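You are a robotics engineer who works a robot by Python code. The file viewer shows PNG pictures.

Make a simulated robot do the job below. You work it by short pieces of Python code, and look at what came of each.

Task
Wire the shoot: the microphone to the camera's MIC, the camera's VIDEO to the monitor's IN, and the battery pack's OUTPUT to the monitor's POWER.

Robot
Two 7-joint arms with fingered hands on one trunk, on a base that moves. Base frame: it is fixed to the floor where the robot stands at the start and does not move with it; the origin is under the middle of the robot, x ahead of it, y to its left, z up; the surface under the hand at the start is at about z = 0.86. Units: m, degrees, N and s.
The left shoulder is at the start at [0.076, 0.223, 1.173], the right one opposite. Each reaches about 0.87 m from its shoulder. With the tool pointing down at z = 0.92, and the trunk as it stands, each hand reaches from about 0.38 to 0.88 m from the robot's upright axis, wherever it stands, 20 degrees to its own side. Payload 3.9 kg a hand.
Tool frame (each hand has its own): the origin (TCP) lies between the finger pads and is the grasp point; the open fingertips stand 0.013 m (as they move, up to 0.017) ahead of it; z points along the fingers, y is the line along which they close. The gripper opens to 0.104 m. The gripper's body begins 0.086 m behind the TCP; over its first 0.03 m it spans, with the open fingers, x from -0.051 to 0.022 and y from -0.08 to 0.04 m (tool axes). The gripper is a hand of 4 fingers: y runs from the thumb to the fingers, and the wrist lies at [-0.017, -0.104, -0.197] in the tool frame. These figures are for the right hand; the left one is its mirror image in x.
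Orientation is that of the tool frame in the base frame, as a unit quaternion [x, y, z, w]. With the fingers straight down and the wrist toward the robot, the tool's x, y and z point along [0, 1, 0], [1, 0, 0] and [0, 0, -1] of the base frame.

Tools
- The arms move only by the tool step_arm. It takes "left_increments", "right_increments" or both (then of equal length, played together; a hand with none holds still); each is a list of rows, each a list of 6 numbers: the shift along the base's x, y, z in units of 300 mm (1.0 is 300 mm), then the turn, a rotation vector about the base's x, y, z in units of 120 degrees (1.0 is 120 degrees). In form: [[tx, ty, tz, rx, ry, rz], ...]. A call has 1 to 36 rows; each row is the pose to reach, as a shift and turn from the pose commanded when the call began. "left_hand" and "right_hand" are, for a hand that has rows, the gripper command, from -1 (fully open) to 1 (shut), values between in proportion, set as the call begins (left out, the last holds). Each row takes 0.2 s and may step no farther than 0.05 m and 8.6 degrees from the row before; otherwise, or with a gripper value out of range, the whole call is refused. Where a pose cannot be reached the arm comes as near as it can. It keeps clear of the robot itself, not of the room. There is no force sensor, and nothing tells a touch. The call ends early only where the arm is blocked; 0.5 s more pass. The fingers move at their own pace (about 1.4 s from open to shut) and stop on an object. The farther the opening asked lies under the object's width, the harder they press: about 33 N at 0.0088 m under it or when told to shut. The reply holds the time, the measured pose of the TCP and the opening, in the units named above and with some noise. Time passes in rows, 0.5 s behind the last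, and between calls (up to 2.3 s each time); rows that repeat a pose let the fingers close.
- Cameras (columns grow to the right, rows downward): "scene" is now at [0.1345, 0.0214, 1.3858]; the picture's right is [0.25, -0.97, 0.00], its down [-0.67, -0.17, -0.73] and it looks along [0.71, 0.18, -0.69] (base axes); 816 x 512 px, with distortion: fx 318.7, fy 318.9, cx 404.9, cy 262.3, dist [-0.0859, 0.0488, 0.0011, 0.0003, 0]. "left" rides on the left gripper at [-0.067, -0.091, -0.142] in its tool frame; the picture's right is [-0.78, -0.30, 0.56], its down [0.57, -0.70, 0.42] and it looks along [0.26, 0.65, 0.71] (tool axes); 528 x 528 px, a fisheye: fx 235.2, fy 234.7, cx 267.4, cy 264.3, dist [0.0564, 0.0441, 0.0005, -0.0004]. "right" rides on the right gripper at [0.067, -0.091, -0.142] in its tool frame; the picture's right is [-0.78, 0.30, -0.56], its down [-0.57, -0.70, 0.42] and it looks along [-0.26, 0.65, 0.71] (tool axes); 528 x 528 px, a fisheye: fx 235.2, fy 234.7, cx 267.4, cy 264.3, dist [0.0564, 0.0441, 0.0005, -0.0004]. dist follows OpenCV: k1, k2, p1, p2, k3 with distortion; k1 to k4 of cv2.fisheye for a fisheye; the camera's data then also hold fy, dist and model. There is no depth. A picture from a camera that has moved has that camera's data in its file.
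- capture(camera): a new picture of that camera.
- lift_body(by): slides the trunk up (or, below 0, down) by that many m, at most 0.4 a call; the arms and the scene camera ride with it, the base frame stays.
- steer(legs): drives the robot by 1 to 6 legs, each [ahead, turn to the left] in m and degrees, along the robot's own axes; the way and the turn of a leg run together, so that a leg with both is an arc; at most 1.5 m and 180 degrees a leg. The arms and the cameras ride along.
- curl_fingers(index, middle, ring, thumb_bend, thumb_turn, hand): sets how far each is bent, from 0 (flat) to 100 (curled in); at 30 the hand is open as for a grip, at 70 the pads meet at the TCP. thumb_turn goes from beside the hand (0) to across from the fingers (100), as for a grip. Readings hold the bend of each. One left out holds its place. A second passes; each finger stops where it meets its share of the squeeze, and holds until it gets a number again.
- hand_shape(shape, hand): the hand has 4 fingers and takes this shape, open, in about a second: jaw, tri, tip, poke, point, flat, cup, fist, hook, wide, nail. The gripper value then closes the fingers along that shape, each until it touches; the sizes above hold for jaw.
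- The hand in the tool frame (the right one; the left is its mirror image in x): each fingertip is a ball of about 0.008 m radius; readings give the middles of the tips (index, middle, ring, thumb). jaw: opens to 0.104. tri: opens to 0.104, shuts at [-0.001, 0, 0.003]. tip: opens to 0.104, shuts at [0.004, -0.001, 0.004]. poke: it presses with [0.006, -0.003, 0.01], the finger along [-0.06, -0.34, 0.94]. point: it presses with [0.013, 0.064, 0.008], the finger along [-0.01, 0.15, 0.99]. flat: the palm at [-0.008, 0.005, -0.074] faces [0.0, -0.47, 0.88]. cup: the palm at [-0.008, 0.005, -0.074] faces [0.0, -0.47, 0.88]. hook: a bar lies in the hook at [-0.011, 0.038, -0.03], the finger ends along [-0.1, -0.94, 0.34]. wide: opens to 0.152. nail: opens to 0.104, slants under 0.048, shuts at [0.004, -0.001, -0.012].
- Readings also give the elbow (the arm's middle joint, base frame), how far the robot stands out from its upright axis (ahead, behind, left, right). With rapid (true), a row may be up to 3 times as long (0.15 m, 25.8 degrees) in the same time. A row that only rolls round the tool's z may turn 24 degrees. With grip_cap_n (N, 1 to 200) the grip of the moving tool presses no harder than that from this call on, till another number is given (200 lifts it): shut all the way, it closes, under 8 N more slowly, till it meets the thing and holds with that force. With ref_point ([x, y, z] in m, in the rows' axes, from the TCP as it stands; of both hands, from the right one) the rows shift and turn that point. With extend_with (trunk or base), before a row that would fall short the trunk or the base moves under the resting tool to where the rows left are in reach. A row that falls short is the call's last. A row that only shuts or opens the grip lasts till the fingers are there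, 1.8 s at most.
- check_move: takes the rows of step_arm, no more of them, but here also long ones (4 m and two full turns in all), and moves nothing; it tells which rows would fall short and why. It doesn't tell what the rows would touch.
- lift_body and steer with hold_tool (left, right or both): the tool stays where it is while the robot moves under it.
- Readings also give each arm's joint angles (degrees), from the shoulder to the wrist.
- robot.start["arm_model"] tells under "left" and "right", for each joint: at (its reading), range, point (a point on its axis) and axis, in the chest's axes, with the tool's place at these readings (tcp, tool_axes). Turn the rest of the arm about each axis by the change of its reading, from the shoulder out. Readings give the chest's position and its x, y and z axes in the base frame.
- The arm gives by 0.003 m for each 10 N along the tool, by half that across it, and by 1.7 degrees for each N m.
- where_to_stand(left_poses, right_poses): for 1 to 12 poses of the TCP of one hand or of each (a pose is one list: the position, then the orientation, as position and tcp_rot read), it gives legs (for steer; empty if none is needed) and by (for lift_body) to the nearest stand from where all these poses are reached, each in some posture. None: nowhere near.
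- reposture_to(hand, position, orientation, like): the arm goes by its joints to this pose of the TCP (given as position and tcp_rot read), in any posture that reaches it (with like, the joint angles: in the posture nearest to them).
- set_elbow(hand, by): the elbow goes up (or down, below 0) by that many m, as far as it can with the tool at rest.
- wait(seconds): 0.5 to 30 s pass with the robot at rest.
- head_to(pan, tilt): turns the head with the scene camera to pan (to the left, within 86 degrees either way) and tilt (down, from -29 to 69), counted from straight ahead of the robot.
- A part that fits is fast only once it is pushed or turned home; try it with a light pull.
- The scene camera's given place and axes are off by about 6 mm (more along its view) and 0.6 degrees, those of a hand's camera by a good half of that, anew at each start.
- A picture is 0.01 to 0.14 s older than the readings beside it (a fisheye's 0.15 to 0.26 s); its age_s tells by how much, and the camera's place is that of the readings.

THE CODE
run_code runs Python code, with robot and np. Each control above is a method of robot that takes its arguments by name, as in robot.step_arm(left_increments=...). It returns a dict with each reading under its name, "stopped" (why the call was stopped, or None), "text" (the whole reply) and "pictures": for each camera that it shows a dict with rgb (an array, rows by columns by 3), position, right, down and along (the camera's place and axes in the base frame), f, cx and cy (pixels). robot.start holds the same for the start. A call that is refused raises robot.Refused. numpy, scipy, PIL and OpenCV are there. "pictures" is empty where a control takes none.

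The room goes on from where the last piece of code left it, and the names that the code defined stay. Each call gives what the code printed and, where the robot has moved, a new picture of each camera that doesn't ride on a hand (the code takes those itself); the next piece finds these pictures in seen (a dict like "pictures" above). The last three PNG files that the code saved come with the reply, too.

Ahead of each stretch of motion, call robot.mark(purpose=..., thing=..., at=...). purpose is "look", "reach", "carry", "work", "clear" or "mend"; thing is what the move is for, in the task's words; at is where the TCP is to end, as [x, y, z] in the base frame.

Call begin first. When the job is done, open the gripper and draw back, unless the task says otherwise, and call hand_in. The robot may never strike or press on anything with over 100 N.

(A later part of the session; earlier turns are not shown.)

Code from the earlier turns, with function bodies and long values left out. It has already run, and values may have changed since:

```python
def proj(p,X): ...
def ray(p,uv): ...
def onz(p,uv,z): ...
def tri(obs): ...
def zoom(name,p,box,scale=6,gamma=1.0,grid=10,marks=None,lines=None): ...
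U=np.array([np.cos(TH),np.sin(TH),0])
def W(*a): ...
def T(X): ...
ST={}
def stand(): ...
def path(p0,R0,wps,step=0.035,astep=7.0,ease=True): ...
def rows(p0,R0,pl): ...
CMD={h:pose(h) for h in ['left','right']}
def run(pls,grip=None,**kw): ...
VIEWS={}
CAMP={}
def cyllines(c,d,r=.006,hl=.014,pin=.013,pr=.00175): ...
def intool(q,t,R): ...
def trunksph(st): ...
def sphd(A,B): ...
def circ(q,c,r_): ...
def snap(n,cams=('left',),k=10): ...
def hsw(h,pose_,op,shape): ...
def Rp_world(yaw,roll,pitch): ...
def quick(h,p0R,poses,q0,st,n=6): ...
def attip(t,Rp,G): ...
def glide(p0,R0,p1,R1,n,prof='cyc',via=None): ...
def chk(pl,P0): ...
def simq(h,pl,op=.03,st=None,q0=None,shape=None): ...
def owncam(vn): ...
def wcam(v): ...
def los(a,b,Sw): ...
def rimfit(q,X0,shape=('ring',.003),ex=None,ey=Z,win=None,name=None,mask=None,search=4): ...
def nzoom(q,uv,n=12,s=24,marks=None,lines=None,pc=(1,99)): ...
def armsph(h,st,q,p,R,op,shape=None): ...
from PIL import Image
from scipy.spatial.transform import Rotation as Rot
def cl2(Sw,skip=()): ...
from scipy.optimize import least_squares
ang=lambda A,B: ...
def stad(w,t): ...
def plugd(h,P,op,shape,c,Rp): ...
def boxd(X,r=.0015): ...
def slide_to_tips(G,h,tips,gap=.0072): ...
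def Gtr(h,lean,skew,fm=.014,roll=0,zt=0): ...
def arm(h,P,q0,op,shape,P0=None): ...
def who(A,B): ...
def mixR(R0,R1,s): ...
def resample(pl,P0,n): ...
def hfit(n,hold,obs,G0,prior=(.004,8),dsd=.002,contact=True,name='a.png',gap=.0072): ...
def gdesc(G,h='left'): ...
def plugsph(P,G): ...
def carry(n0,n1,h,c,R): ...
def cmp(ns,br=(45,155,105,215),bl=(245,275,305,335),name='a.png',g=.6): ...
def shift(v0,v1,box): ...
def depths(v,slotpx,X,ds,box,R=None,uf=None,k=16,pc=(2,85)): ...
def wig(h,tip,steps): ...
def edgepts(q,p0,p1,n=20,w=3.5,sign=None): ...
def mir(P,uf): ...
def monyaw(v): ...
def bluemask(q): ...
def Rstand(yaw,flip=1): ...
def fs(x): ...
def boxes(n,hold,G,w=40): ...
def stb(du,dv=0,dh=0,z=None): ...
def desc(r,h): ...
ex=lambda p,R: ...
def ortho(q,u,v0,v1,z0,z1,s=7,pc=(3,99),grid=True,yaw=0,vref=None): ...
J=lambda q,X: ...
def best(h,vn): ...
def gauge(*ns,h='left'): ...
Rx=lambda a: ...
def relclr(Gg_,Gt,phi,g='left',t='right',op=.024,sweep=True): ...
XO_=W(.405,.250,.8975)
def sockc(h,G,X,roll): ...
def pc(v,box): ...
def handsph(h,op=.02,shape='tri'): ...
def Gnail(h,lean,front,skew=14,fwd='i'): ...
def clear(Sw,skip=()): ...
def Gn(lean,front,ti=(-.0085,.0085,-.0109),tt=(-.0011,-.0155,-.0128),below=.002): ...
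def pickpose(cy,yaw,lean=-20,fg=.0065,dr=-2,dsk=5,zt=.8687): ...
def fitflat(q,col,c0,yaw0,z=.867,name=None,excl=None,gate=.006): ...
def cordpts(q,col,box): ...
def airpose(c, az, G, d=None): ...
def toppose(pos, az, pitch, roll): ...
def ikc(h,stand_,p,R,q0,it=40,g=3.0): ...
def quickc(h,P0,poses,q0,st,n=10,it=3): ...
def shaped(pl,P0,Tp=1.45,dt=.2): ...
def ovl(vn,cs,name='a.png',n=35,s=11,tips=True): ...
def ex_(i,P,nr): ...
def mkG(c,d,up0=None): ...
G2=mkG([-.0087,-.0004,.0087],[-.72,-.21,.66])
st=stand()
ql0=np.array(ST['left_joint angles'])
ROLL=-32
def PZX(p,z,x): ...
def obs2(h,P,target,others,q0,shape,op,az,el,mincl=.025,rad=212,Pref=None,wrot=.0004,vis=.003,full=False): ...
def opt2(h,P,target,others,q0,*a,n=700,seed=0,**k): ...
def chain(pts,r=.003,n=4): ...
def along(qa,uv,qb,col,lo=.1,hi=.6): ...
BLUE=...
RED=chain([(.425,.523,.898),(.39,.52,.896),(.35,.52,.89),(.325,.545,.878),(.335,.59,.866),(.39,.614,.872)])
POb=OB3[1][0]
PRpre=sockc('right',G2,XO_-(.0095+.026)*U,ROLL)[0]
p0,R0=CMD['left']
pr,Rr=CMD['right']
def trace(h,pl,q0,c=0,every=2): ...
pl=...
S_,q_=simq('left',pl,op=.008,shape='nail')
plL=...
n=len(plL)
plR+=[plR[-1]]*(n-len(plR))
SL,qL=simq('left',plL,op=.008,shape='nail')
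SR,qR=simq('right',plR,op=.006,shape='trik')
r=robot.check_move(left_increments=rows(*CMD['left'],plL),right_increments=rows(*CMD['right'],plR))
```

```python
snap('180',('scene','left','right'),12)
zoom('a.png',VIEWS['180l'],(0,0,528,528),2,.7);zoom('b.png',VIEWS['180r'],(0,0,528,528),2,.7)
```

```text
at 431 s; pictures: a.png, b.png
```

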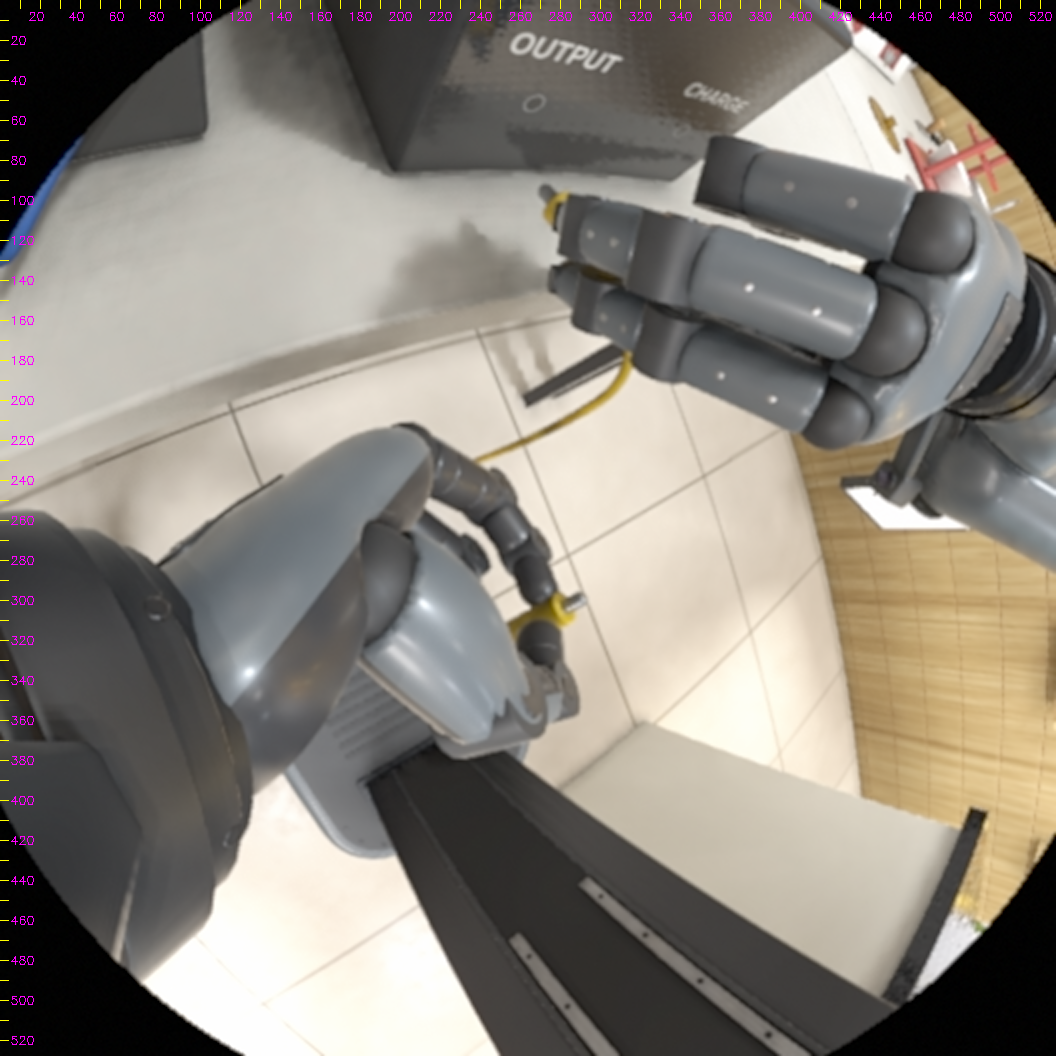

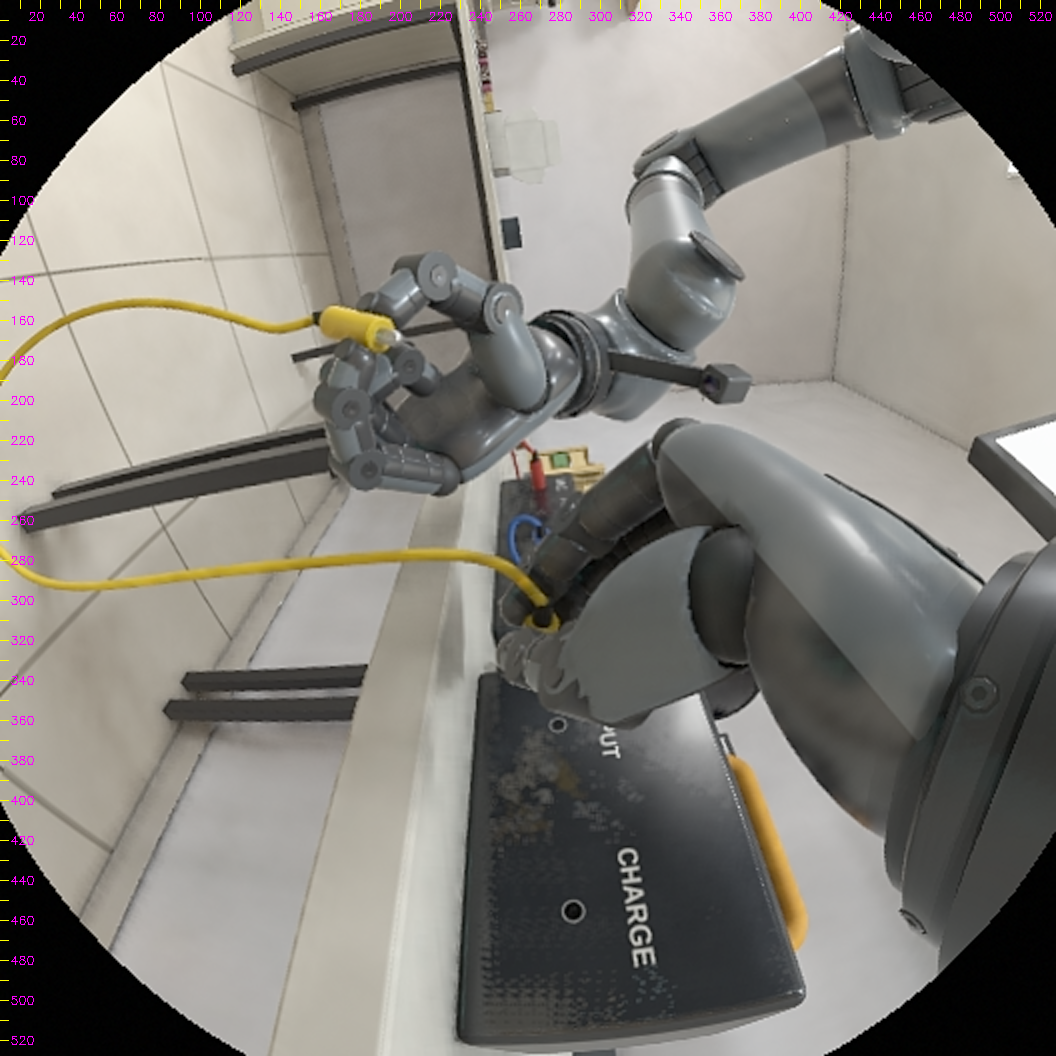

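```python
t_,R_=best('right','180r');qo=owncam('180r');ql=wcam('180l');qlt=intool(ql,t_,R_);qr=wcam('180r')
def pl_lines(q,c,d): return [proj(q,l) for l in cyllines(c,d,hl=.0135,pin=.0095)]+[proj(q,np.array([c-.0135*d,c-.0235*d]))]
tipc=lambda q,vn='180r',h='right':[circ(q,np.array(f),.008) for k_,f in enumerate(VIEWS[vn]['ST'][h+'_fingertips']) if k_!=2]
a_=zoom(None,qlt,(250,80,340,170),9,.6,grid=10);b_=zoom(None,qlt,(250,80,340,170),9,.6,lines=pl_lines(qlt,G2['c'],G2['Rp'][:,0])+tipc(qlt))
Image.fromarray(np.hstack([a_,b_])).save('a.png')
a_=zoom(None,qo,(245,285,305,375),9,.55,grid=10);b_=zoom(None,qo,(245,285,305,375),9,.55,lines=pl_lines(qo,G2['c'],G2['Rp'][:,0])+tipc(qo))
c_=zoom(None,VIEWS['180s'],(470,365,510,425),13,.7,grid=10)
Image.fromarray(np.hstack([a_[:780],b_[:780],c_])).save('b.png')
ul=rimfit(ql,XO_,('ring',.0036),search=7);ur=rimfit(qr,XO_,('ring',.0036),search=5)
X_,e_=tri([(ql,ul),(qr,ur)]);print(T(X_),e_)
```

```text
left rim [266.67  51.31] off [6.03 3.49] blur 0.80 scale 0.99 amp 33.0 rms 2.37
right rim [278.5  362.02] off [2.51 2.14] blur 0.50 scale 1.02 amp 52.3 rms 8.54
[0.40230491 0.24621565 0.89880041] [[1.0, -1.3], [-1.1, -0.5]]
at 431 s; pictures: a.png, b.png
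```

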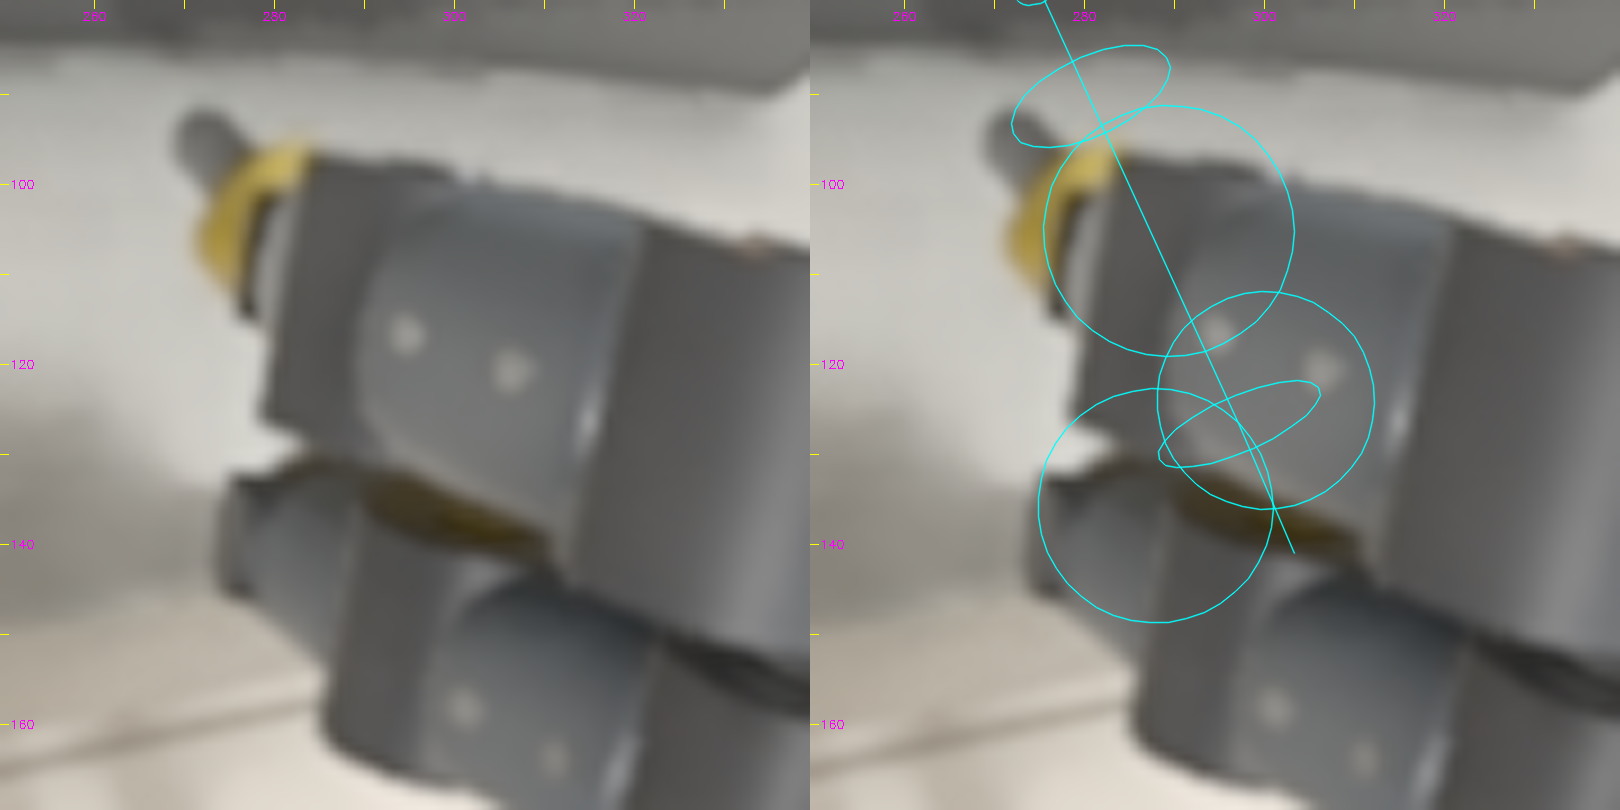

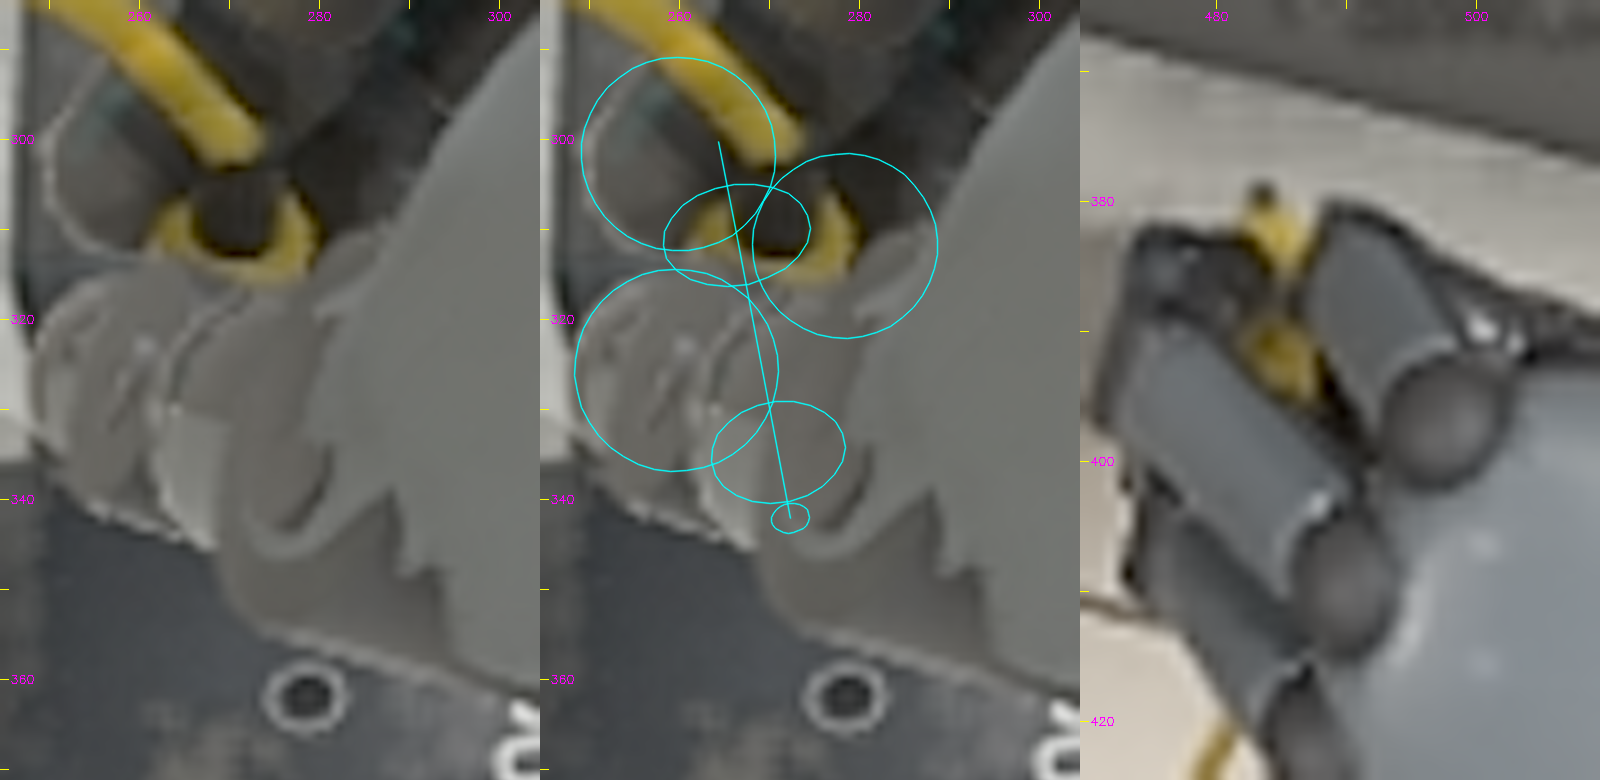

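```python
qs=wcam('180s');qst=intool(qs,t_,R_)
def f(x):
    c=x[:3];d=np.array([-np.cos(x[3])*np.cos(x[4]),np.sin(x[4]),np.sin(x[3])*np.cos(x[4])]);ol=x[5:7];os_=x[7:9]
    return np.r_[(proj(qo,c-.0135*d)[0]-[271,310])/.5,(proj(qo,c-.0235*d)[0]-[271,300])/2,(proj(qlt,c+.023*d)[0]-ol-[272,94.5])/.7,(proj(qlt,c+.0135*d)[0]-ol-[279.5,103.5])/.8,
                 (proj(qst,c+.023*d)[0]-os_-[483.5,379.7])/.5,(proj(qst,c+.0135*d)[0]-os_-[484.8,383.3])/.6,(ol-[-2,-3])/2,os_/1.]
x=least_squares(f,[-.006,0,.01,.9,-.2,-2,-3,0,0]).x;c_=x[:3];d_=np.array([-np.cos(x[3])*np.cos(x[4]),np.sin(x[4]),np.sin(x[3])*np.cos(x[4])]);print(c_.round(4),d_.round(3),np.degrees(x[3:5]).round(),x[5:].round(1),f(x).round(1));print(T(R_@d_))
a_=zoom(None,qlt,(250,80,340,170),8,.6,lines=[l-x[5:7] for l in pl_lines(qlt,c_,d_)+tipc(qlt)]);b_=zoom(None,qo,(245,285,305,375),8,.55,lines=pl_lines(qo,c_,d_)+tipc(qo));c3=zoom(None,qst,(470,365,510,425),12,.7,lines=[l-x[7:9] for l in pl_lines(qst,c_,d_)+tipc(qst)])
Image.fromarray(np.hstack([a_,b_,c3])).save('a.png')
for f_ in ST['right_fingertips']:
    e=np.array(f_)-c_;print('behind front %.1f radial %.1f'%(13.5-e@d_*1e3,np.linalg.norm(e-d_*(e@d_))*1e3),(e@mkG(c_,d_)['Rp']*1e3).round(1))
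```

```text
[-0.006  -0.0009  0.0063] [-0.471 -0.183  0.863] [ 61. -11.] [-1.6 -3.6  0.4 -0.3] [-0.5 -0.2  1.2  0.3 -0.8  0.   1.  -0.2  0.8 -0.3 -0.8  0.2  0.2 -0.3
  0.4 -0.3]
[ 0.9484      0.12973502 -0.28932034]
behind front 24.4 radial 11.8 [-10.9   3.2 -11.4]
behind front 14.8 radial 12.4 [-1.3 12.3  1.7]
behind front 61.5 radial 55.5 [-48.    5.3  55.3]
behind front 18.3 radial 10.6 [ -4.8 -10.5  -0.7]
at 431 s; pictures: a.png
```

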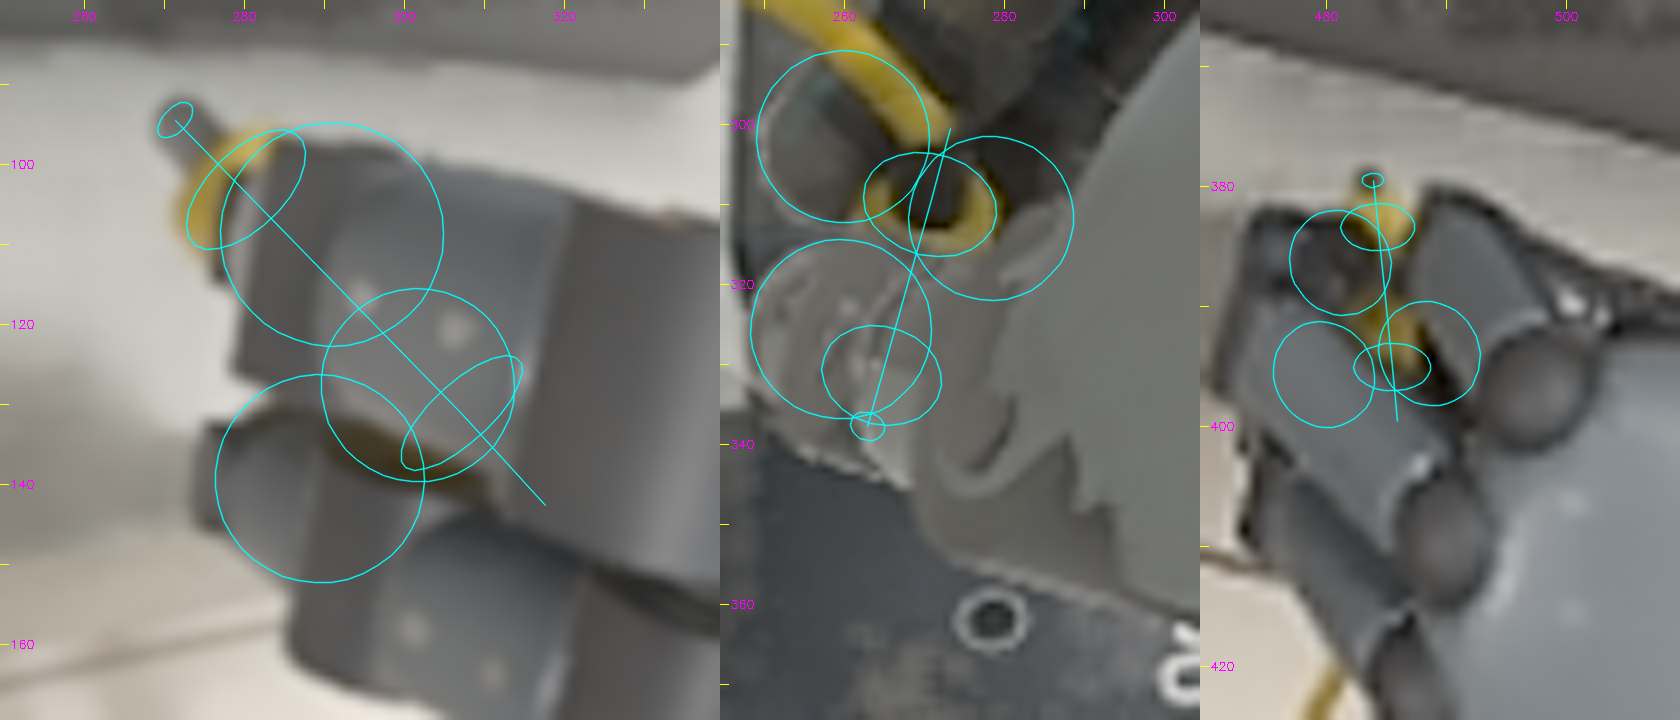

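```python
G2=mkG(c_,d_);st=stand();qr0=np.array(ST['right_joint angles']);XO2=W(.4035,.2468,.8985)
Rp_=R_@G2['Rp'];ax=np.cross(Rp_[:,0],U);Rm=Rot.from_rotvec(ax/np.linalg.norm(ax)*np.arcsin(np.linalg.norm(ax))).as_matrix()@Rp_;print('min-turn roll',-np.degrees(np.arctan2(T(Rm[:,1])[2],T(Rm[:,1])[1])))
CL=ql['position'];SLs=armsph('left',st,np.array(ST['left_joint angles']),*CMD['left'],.008,'nail')
for roll in(10,0,-10,-20,-30,-40):
    P,cl=sockc('right',G2,XO2,roll);q,em,mm=quick('right',CMD['right'],[P],qr0,st,8);C=P[0]+P[1]@CAMP['right'];As=armsph('right',st,q,*P,.004,'trik');dv=T(C-XO2);D=np.linalg.norm(dv)
    Pp=(P[0]-.0115*U,P[1])
    print(roll,cl,'q',q.round(),'mm %.0f'%mm,'cam az %.0f el %.0f'%(np.degrees(np.arctan2(dv[1],-dv[0])),np.degrees(np.arcsin(dv[2]/D))),'z',T(P[1][:,2]).round(2),{k:round(float(v[0]),3) for k,v in cl2(As).items() if v[0]<.03},'trunk %.3f'%sphd(As[:-4],trunksph(st)),'L %.3f'%sphd(As,SLs),'LOS %.1f %.1f'%(1e3*los(CL,XO2-.002*U,hsw('right',Pp,.004,'trik')),1e3*los(CL,XO2,hsw('right',P,.004,'trik'))),'rot %.0f'%ang(P[1],R_))
```

```text
min-turn roll -36.002862572340106
10 (9, 'bat', 10) q [  49.   61. -109.  124.  -27.  -44.    3.] mm 20 cam az -32 el 18 z [ 0.86 -0.09 -0.5 ] {'bat': 0.009, 'table': 0.016} trunk 0.115 L 0.037 LOS 1.5 -5.9 rot 49
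0 (9, 'bat', 10) q [ 35.  65. -96. 121. -40. -32.  11.] mm 23 cam az -35 el 13 z [ 0.86 -0.   -0.51] {'bat': 0.009, 'table': 0.017} trunk 0.134 L 0.039 LOS 1.9 -5.2 rot 40
-10 (9, 'bat', 10) q [ 11.  63. -70. 115. -57. -14.  20.] mm 29 cam az -36 el 7 z [ 0.86  0.09 -0.5 ] {'bat': 0.009, 'table': 0.018} trunk 0.144 L 0.041 LOS 6.2 -0.7 rot 32
-20 (9, 'bat', 10) q [-14.  47. -43. 110. -57.   8.   7.] mm 33 cam az -37 el 1 z [ 0.86  0.17 -0.47] {'bat': 0.009, 'table': 0.02} trunk 0.136 L 0.045 LOS 5.3 -2.2 rot 24
-30 (9, 'bat', 10) q [-21.  37. -35. 106. -49.  21.  -4.] mm 34 cam az -36 el -5 z [ 0.86  0.25 -0.44] {'bat': 0.009, 'table': 0.021} trunk 0.118 L 0.048 LOS 4.9 -2.9 rot 19
-40 (9, 'bat', 10) q [-23.  31. -32. 101. -42.  31.  -9.] mm 35 cam az -35 el -11 z [ 0.86  0.32 -0.39] {'bat': 0.009, 'table': 0.021} trunk 0.100 L 0.052 LOS 5.0 -2.7 rot 19
at 431 s; pictures: none, as the robot has not moved
```

```python
XC0=onz(qr,(286.5,455.5),.8985)[0];XC0=tri([(ql,(340.5,65)),(qr,(286.5,455.5))])[0];print(T(XC0))
urc=rimfit(qr,XC0,('ring',.0036),search=4)
for nm,uv in[('out',ur),('chg',urc)]:
    print(nm,[T(qr['position']+ray(qr,uv)[0]*(u_-T(qr['position'])[0])/(ray(qr,uv)[0]@U)).round(4) for u_ in(.403,)])
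# bottom edge of the face, on the table
zoom('a.png',qr,(215,325,315,528),5,.6,grid=10,lines=[proj(qr,np.array([W(.403,v,.861) for v in np.linspace(.125,.284,20)]))])
zoom('b.png',ql,(170,0,430,110),6,.6,grid=10,lines=[proj(ql,np.array([W(.403,v,.861) for v in np.linspace(.125,.284,20)]))])
q4=wcam('164r');u4=rimfit(q4,W(.403,.247,.8985),('ring',.0036),search=7);print(tri([(q4,u4),(qr,ur)])[1],T(tri([(q4,u4),(qr,ur)])[0]))
qs=wcam('180s');zoom('c.png',qs,(460,330,570,400),12,.7,grid=10,lines=[proj(qs,np.array([W(.403,v,z) for v in np.linspace(.125,.284,20)])) for z in(.861,.968)])
```

```text
[0.40079093 0.16689028 0.89925831]
right rim [286.18 455.12] off [1.07 0.11] blur 0.54 scale 0.98 amp 76.4 rms 6.68
out [array([0.403 , 0.246 , 0.8997])]
chg [array([0.403 , 0.1673, 0.8998])]
right rim [266.87  88.02] off [-2.47  4.34] blur 0.53 scale 0.99 amp 44.3 rms 3.45
[[1.5, -2.8], [0.2, -1.5]] [0.40226944 0.24711493 0.89998658]
at 431 s; pictures: a.png, b.png, c.png
```

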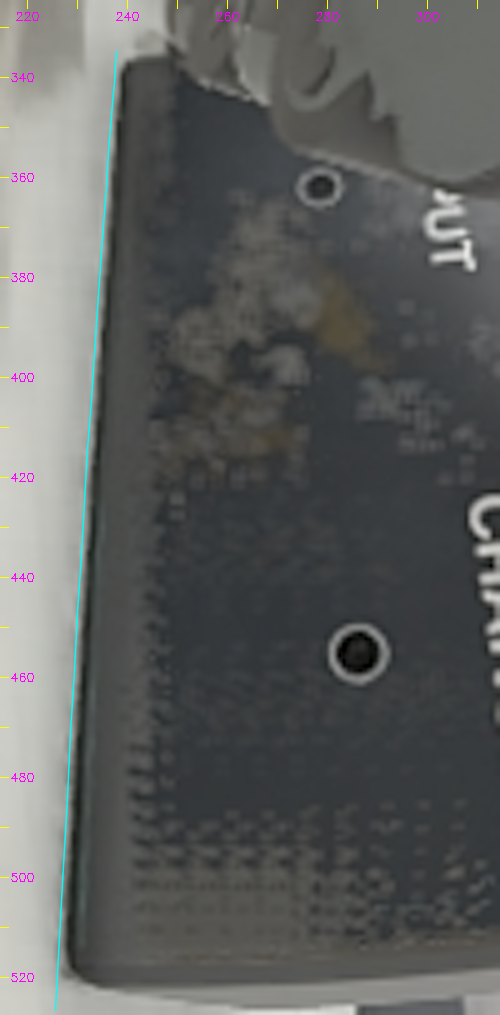

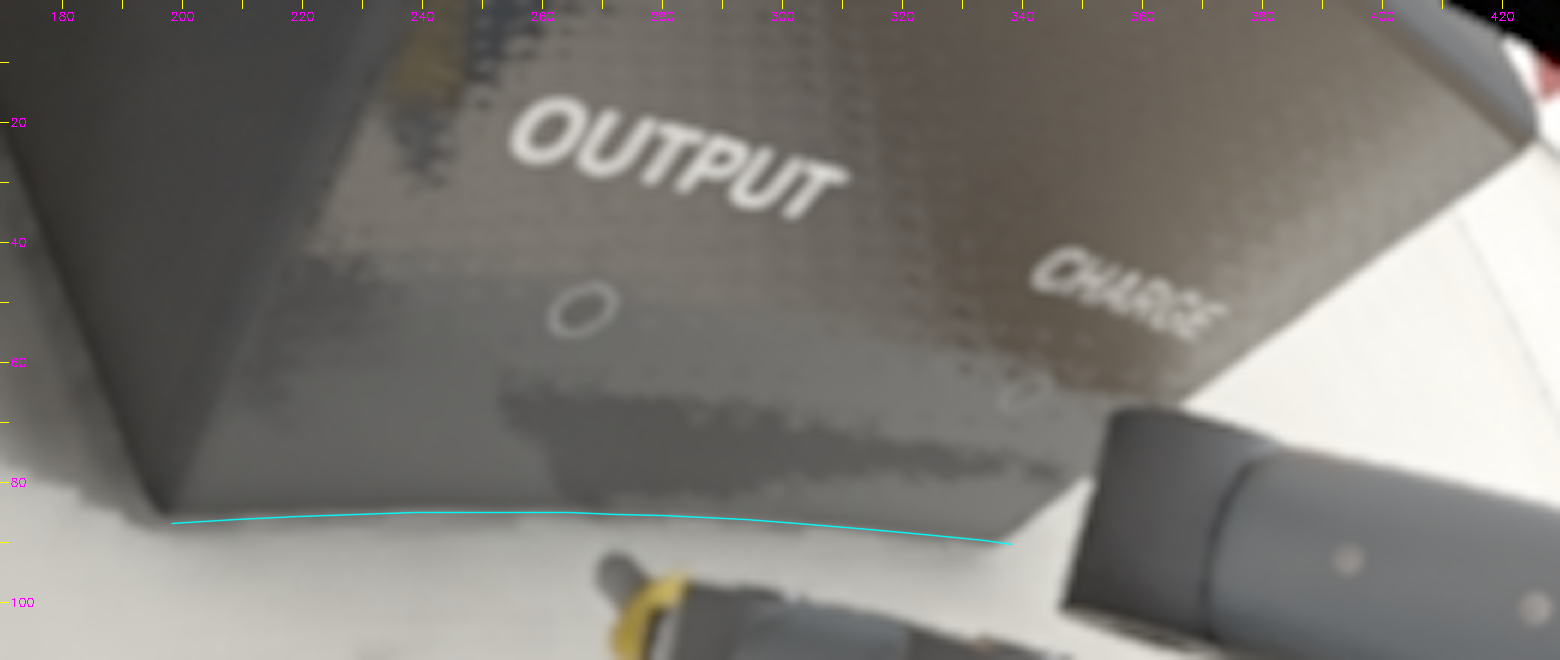

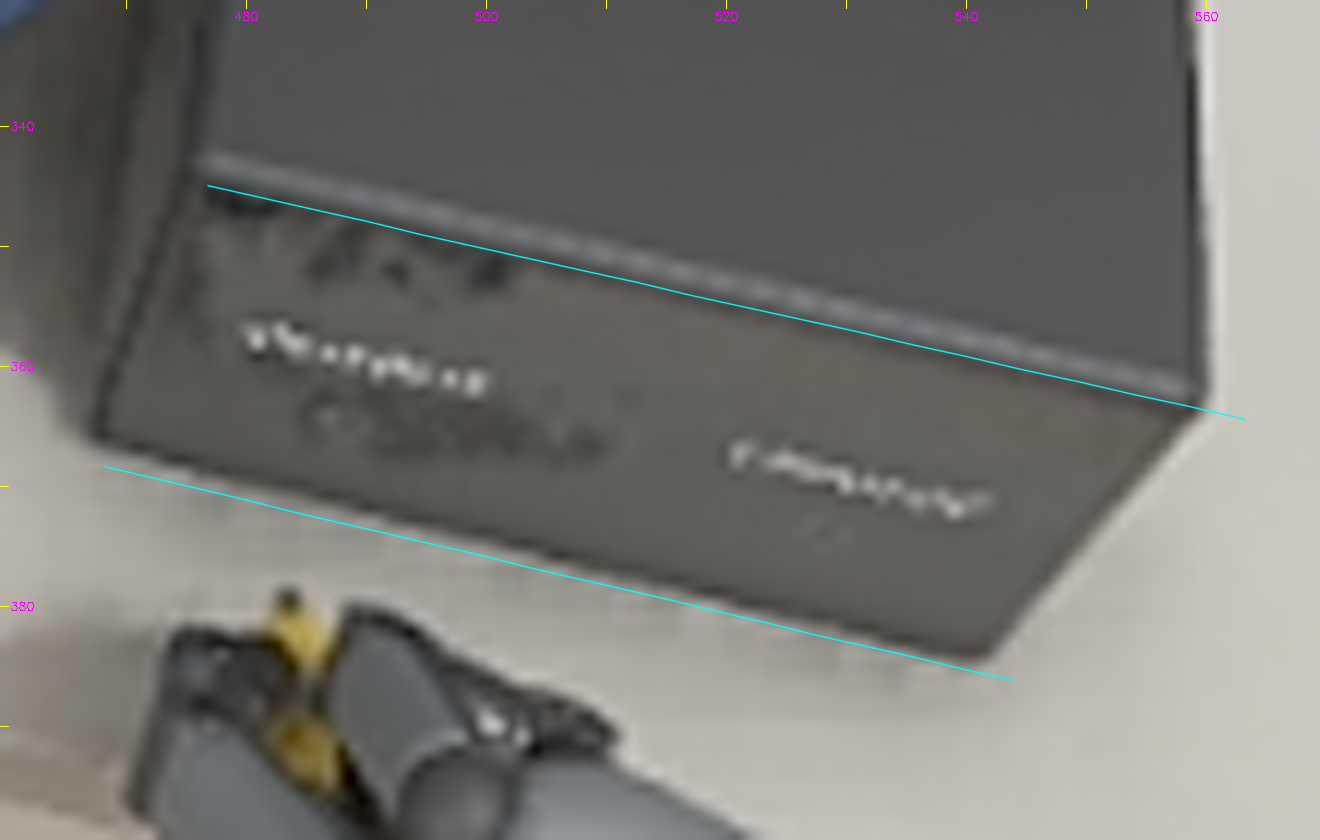

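```python
ROLL=-34
off=CMD['right'][0]-t_;print(T(off))
P=attip(W(.393,.2465,.8992),Rp_world(0,ROLL,0),G2);P=(P[0]+off,P[1])
run({'right':glide(*CMD['right'],*P,6,'trap')})
print(ST['right_fingertips'])
snap('181',('scene','left','right'),12)
t_,R_=best('right','181r');qo=owncam('181r');ql=wcam('181l');qlt=intool(ql,t_,R_);qr=wcam('181r');qst=intool(wcam('181s'),t_,R_)
ol=np.array([-1.6,-3.6])
a_=zoom(None,qlt,(245,30,325,120),9,.6,grid=10);b_=zoom(None,qlt,(245,30,325,120),9,.6,lines=[l-ol for l in pl_lines(qlt,c_,d_)+tipc(qlt,'181r')])
Image.fromarray(np.hstack([a_,b_])).save('a.png')
a_=zoom(None,qo,(245,285,305,375),9,.55,lines=pl_lines(qo,c_,d_)+tipc(qo,'181r'));c3=zoom(None,qst,(465,355,515,415),13,.7,lines=pl_lines(qst,c_,d_))
Image.fromarray(np.hstack([a_[:780],c3])).save('b.png')
```

```text
[-0.00029539 -0.00021324  0.00029228]
right t 432.9 uvz [0.3613 0.2445 0.8969] err mm [ 0.  -1.7 -0.2] rot err [ 0.11 -0.09  0.02] open 0.0041 q [-26.4, 34.4, -32.7, 106.6, -46.5, 25.8, -8.4] elbow [-0.07 -0.05  1.09] chest z 1.3131
["right joints allow a turn about the tool's z of: [80.0, -30.0]"]
[[0.0071, 0.0077, 0.0026], [-0.0112, 0.0103, 0.0043], [-0.0298, -0.0044, -0.0631], [0.0006, -0.0096, 0.0025]]
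at 433 s; pictures: scene, a.png, b.png
```

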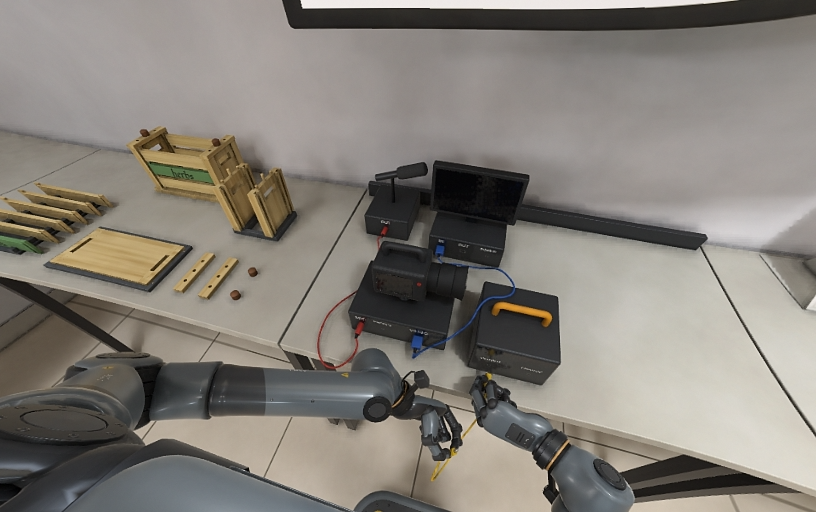

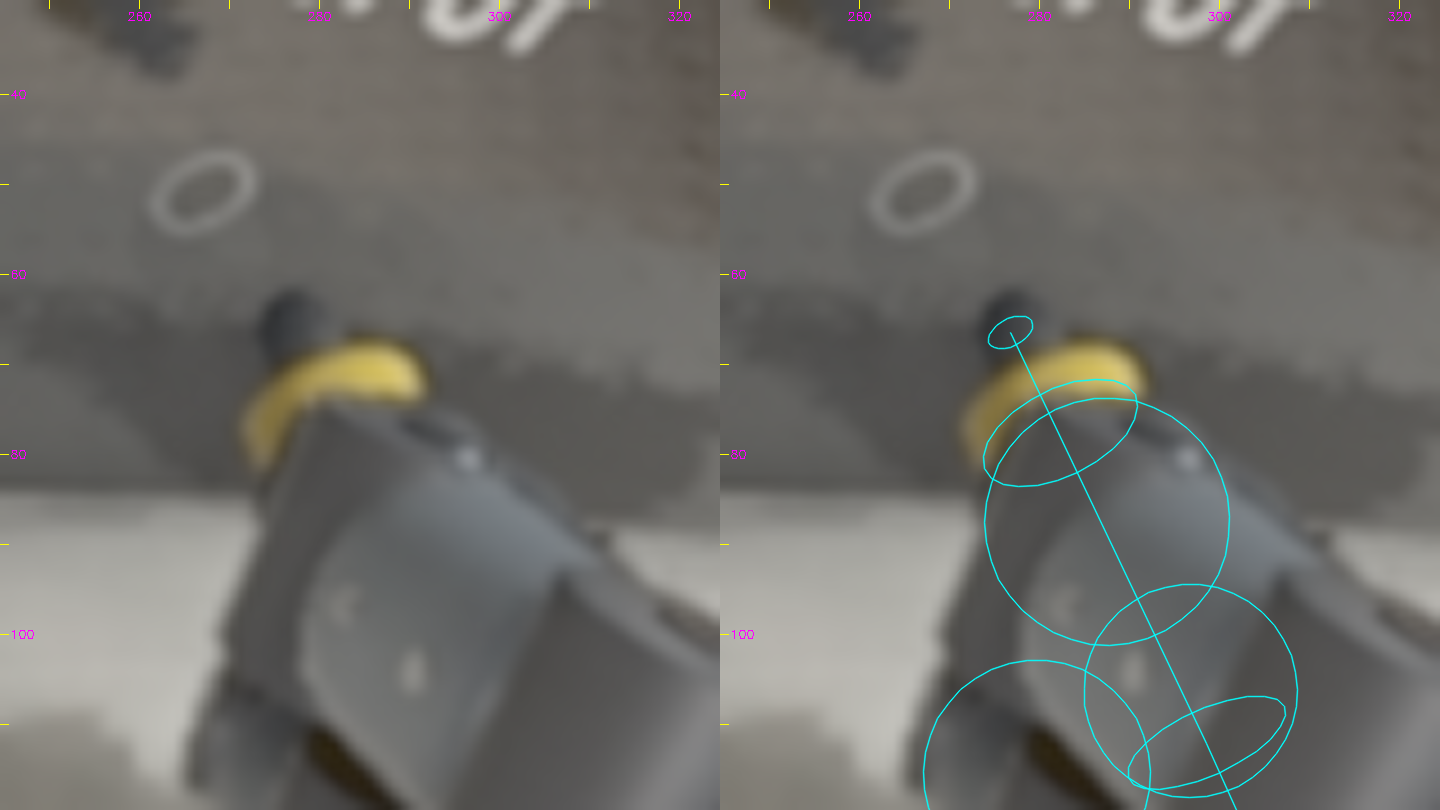

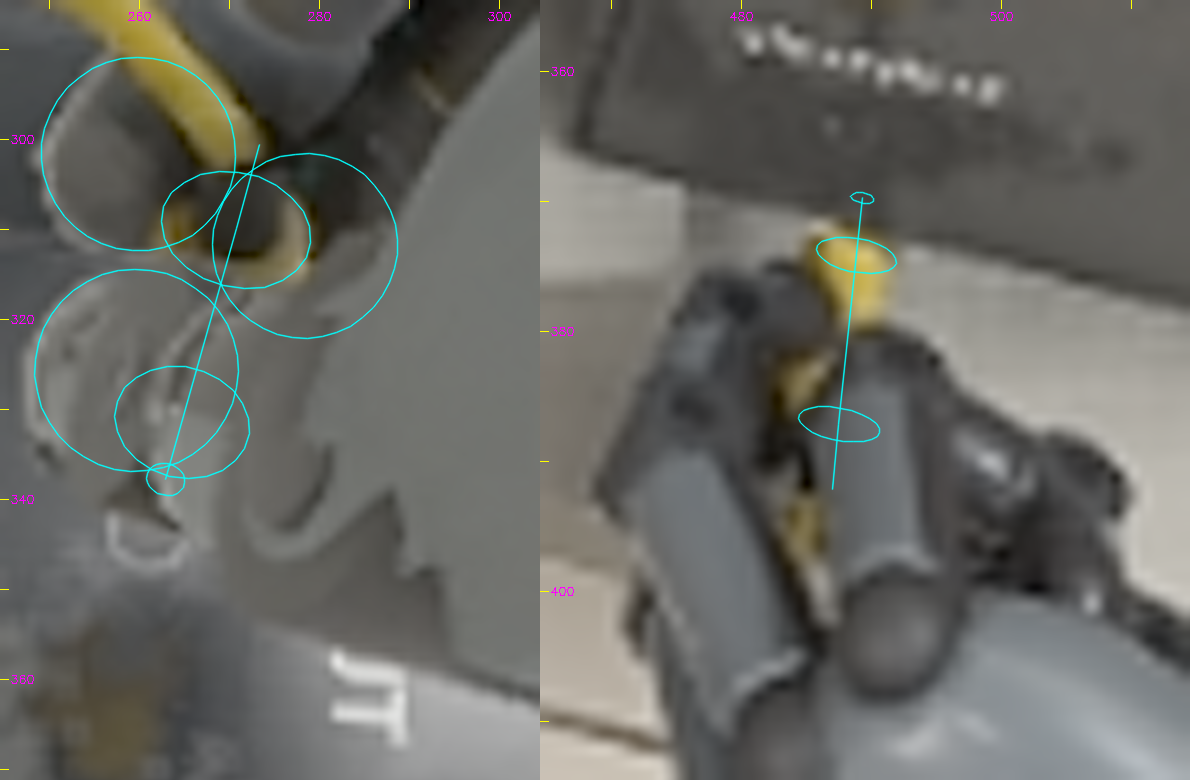

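```python
def barrelfit(q,tip0,d,n=9,name=None,r=.00275,back=.0065):
    """fit of the dark/bright barrel end against the face: returns the pixel of the tip's centre"""
    pass
ur1=rimfit(qr,W(.403,.2465,.8992),('ring',.0036),search=4,mask=lambda P:P[:,1]>341.5+(P[:,0]-257)*.35)
ul1=rimfit(ql,W(.403,.2465,.8985),('ring',.0036),search=5)
a_=nzoom(ql,(277,66),n=14,s=28,pc=(1,70));b_=nzoom(wcam('180l'),(274,97),n=14,s=28);Image.fromarray(np.hstack([a_,b_])).save('a.png')
a_=nzoom(wcam('181s'),(488,369),n=10,s=40,pc=(2,80));b_=nzoom(wcam('180s'),(485,382),n=10,s=40);Image.fromarray(np.hstack([a_,b_])).save('b.png')
a_=nzoom(qr,(270,309),n=14,s=28);b_=nzoom(qr,(261,343),n=14,s=28,marks=[ur1]);Image.fromarray(np.hstack([a_,b_])).save('c.png')
```

```text
right rim [261.03 343.85] off [0.12 0.58] blur 0.52 scale 1.01 amp 38.7 rms 6.66
left rim [267.07  50.98] off [-0.48 -0.92] blur 0.80 scale 1.02 amp 30.5 rms 2.80
at 433 s; pictures: a.png, b.png, c.png
```

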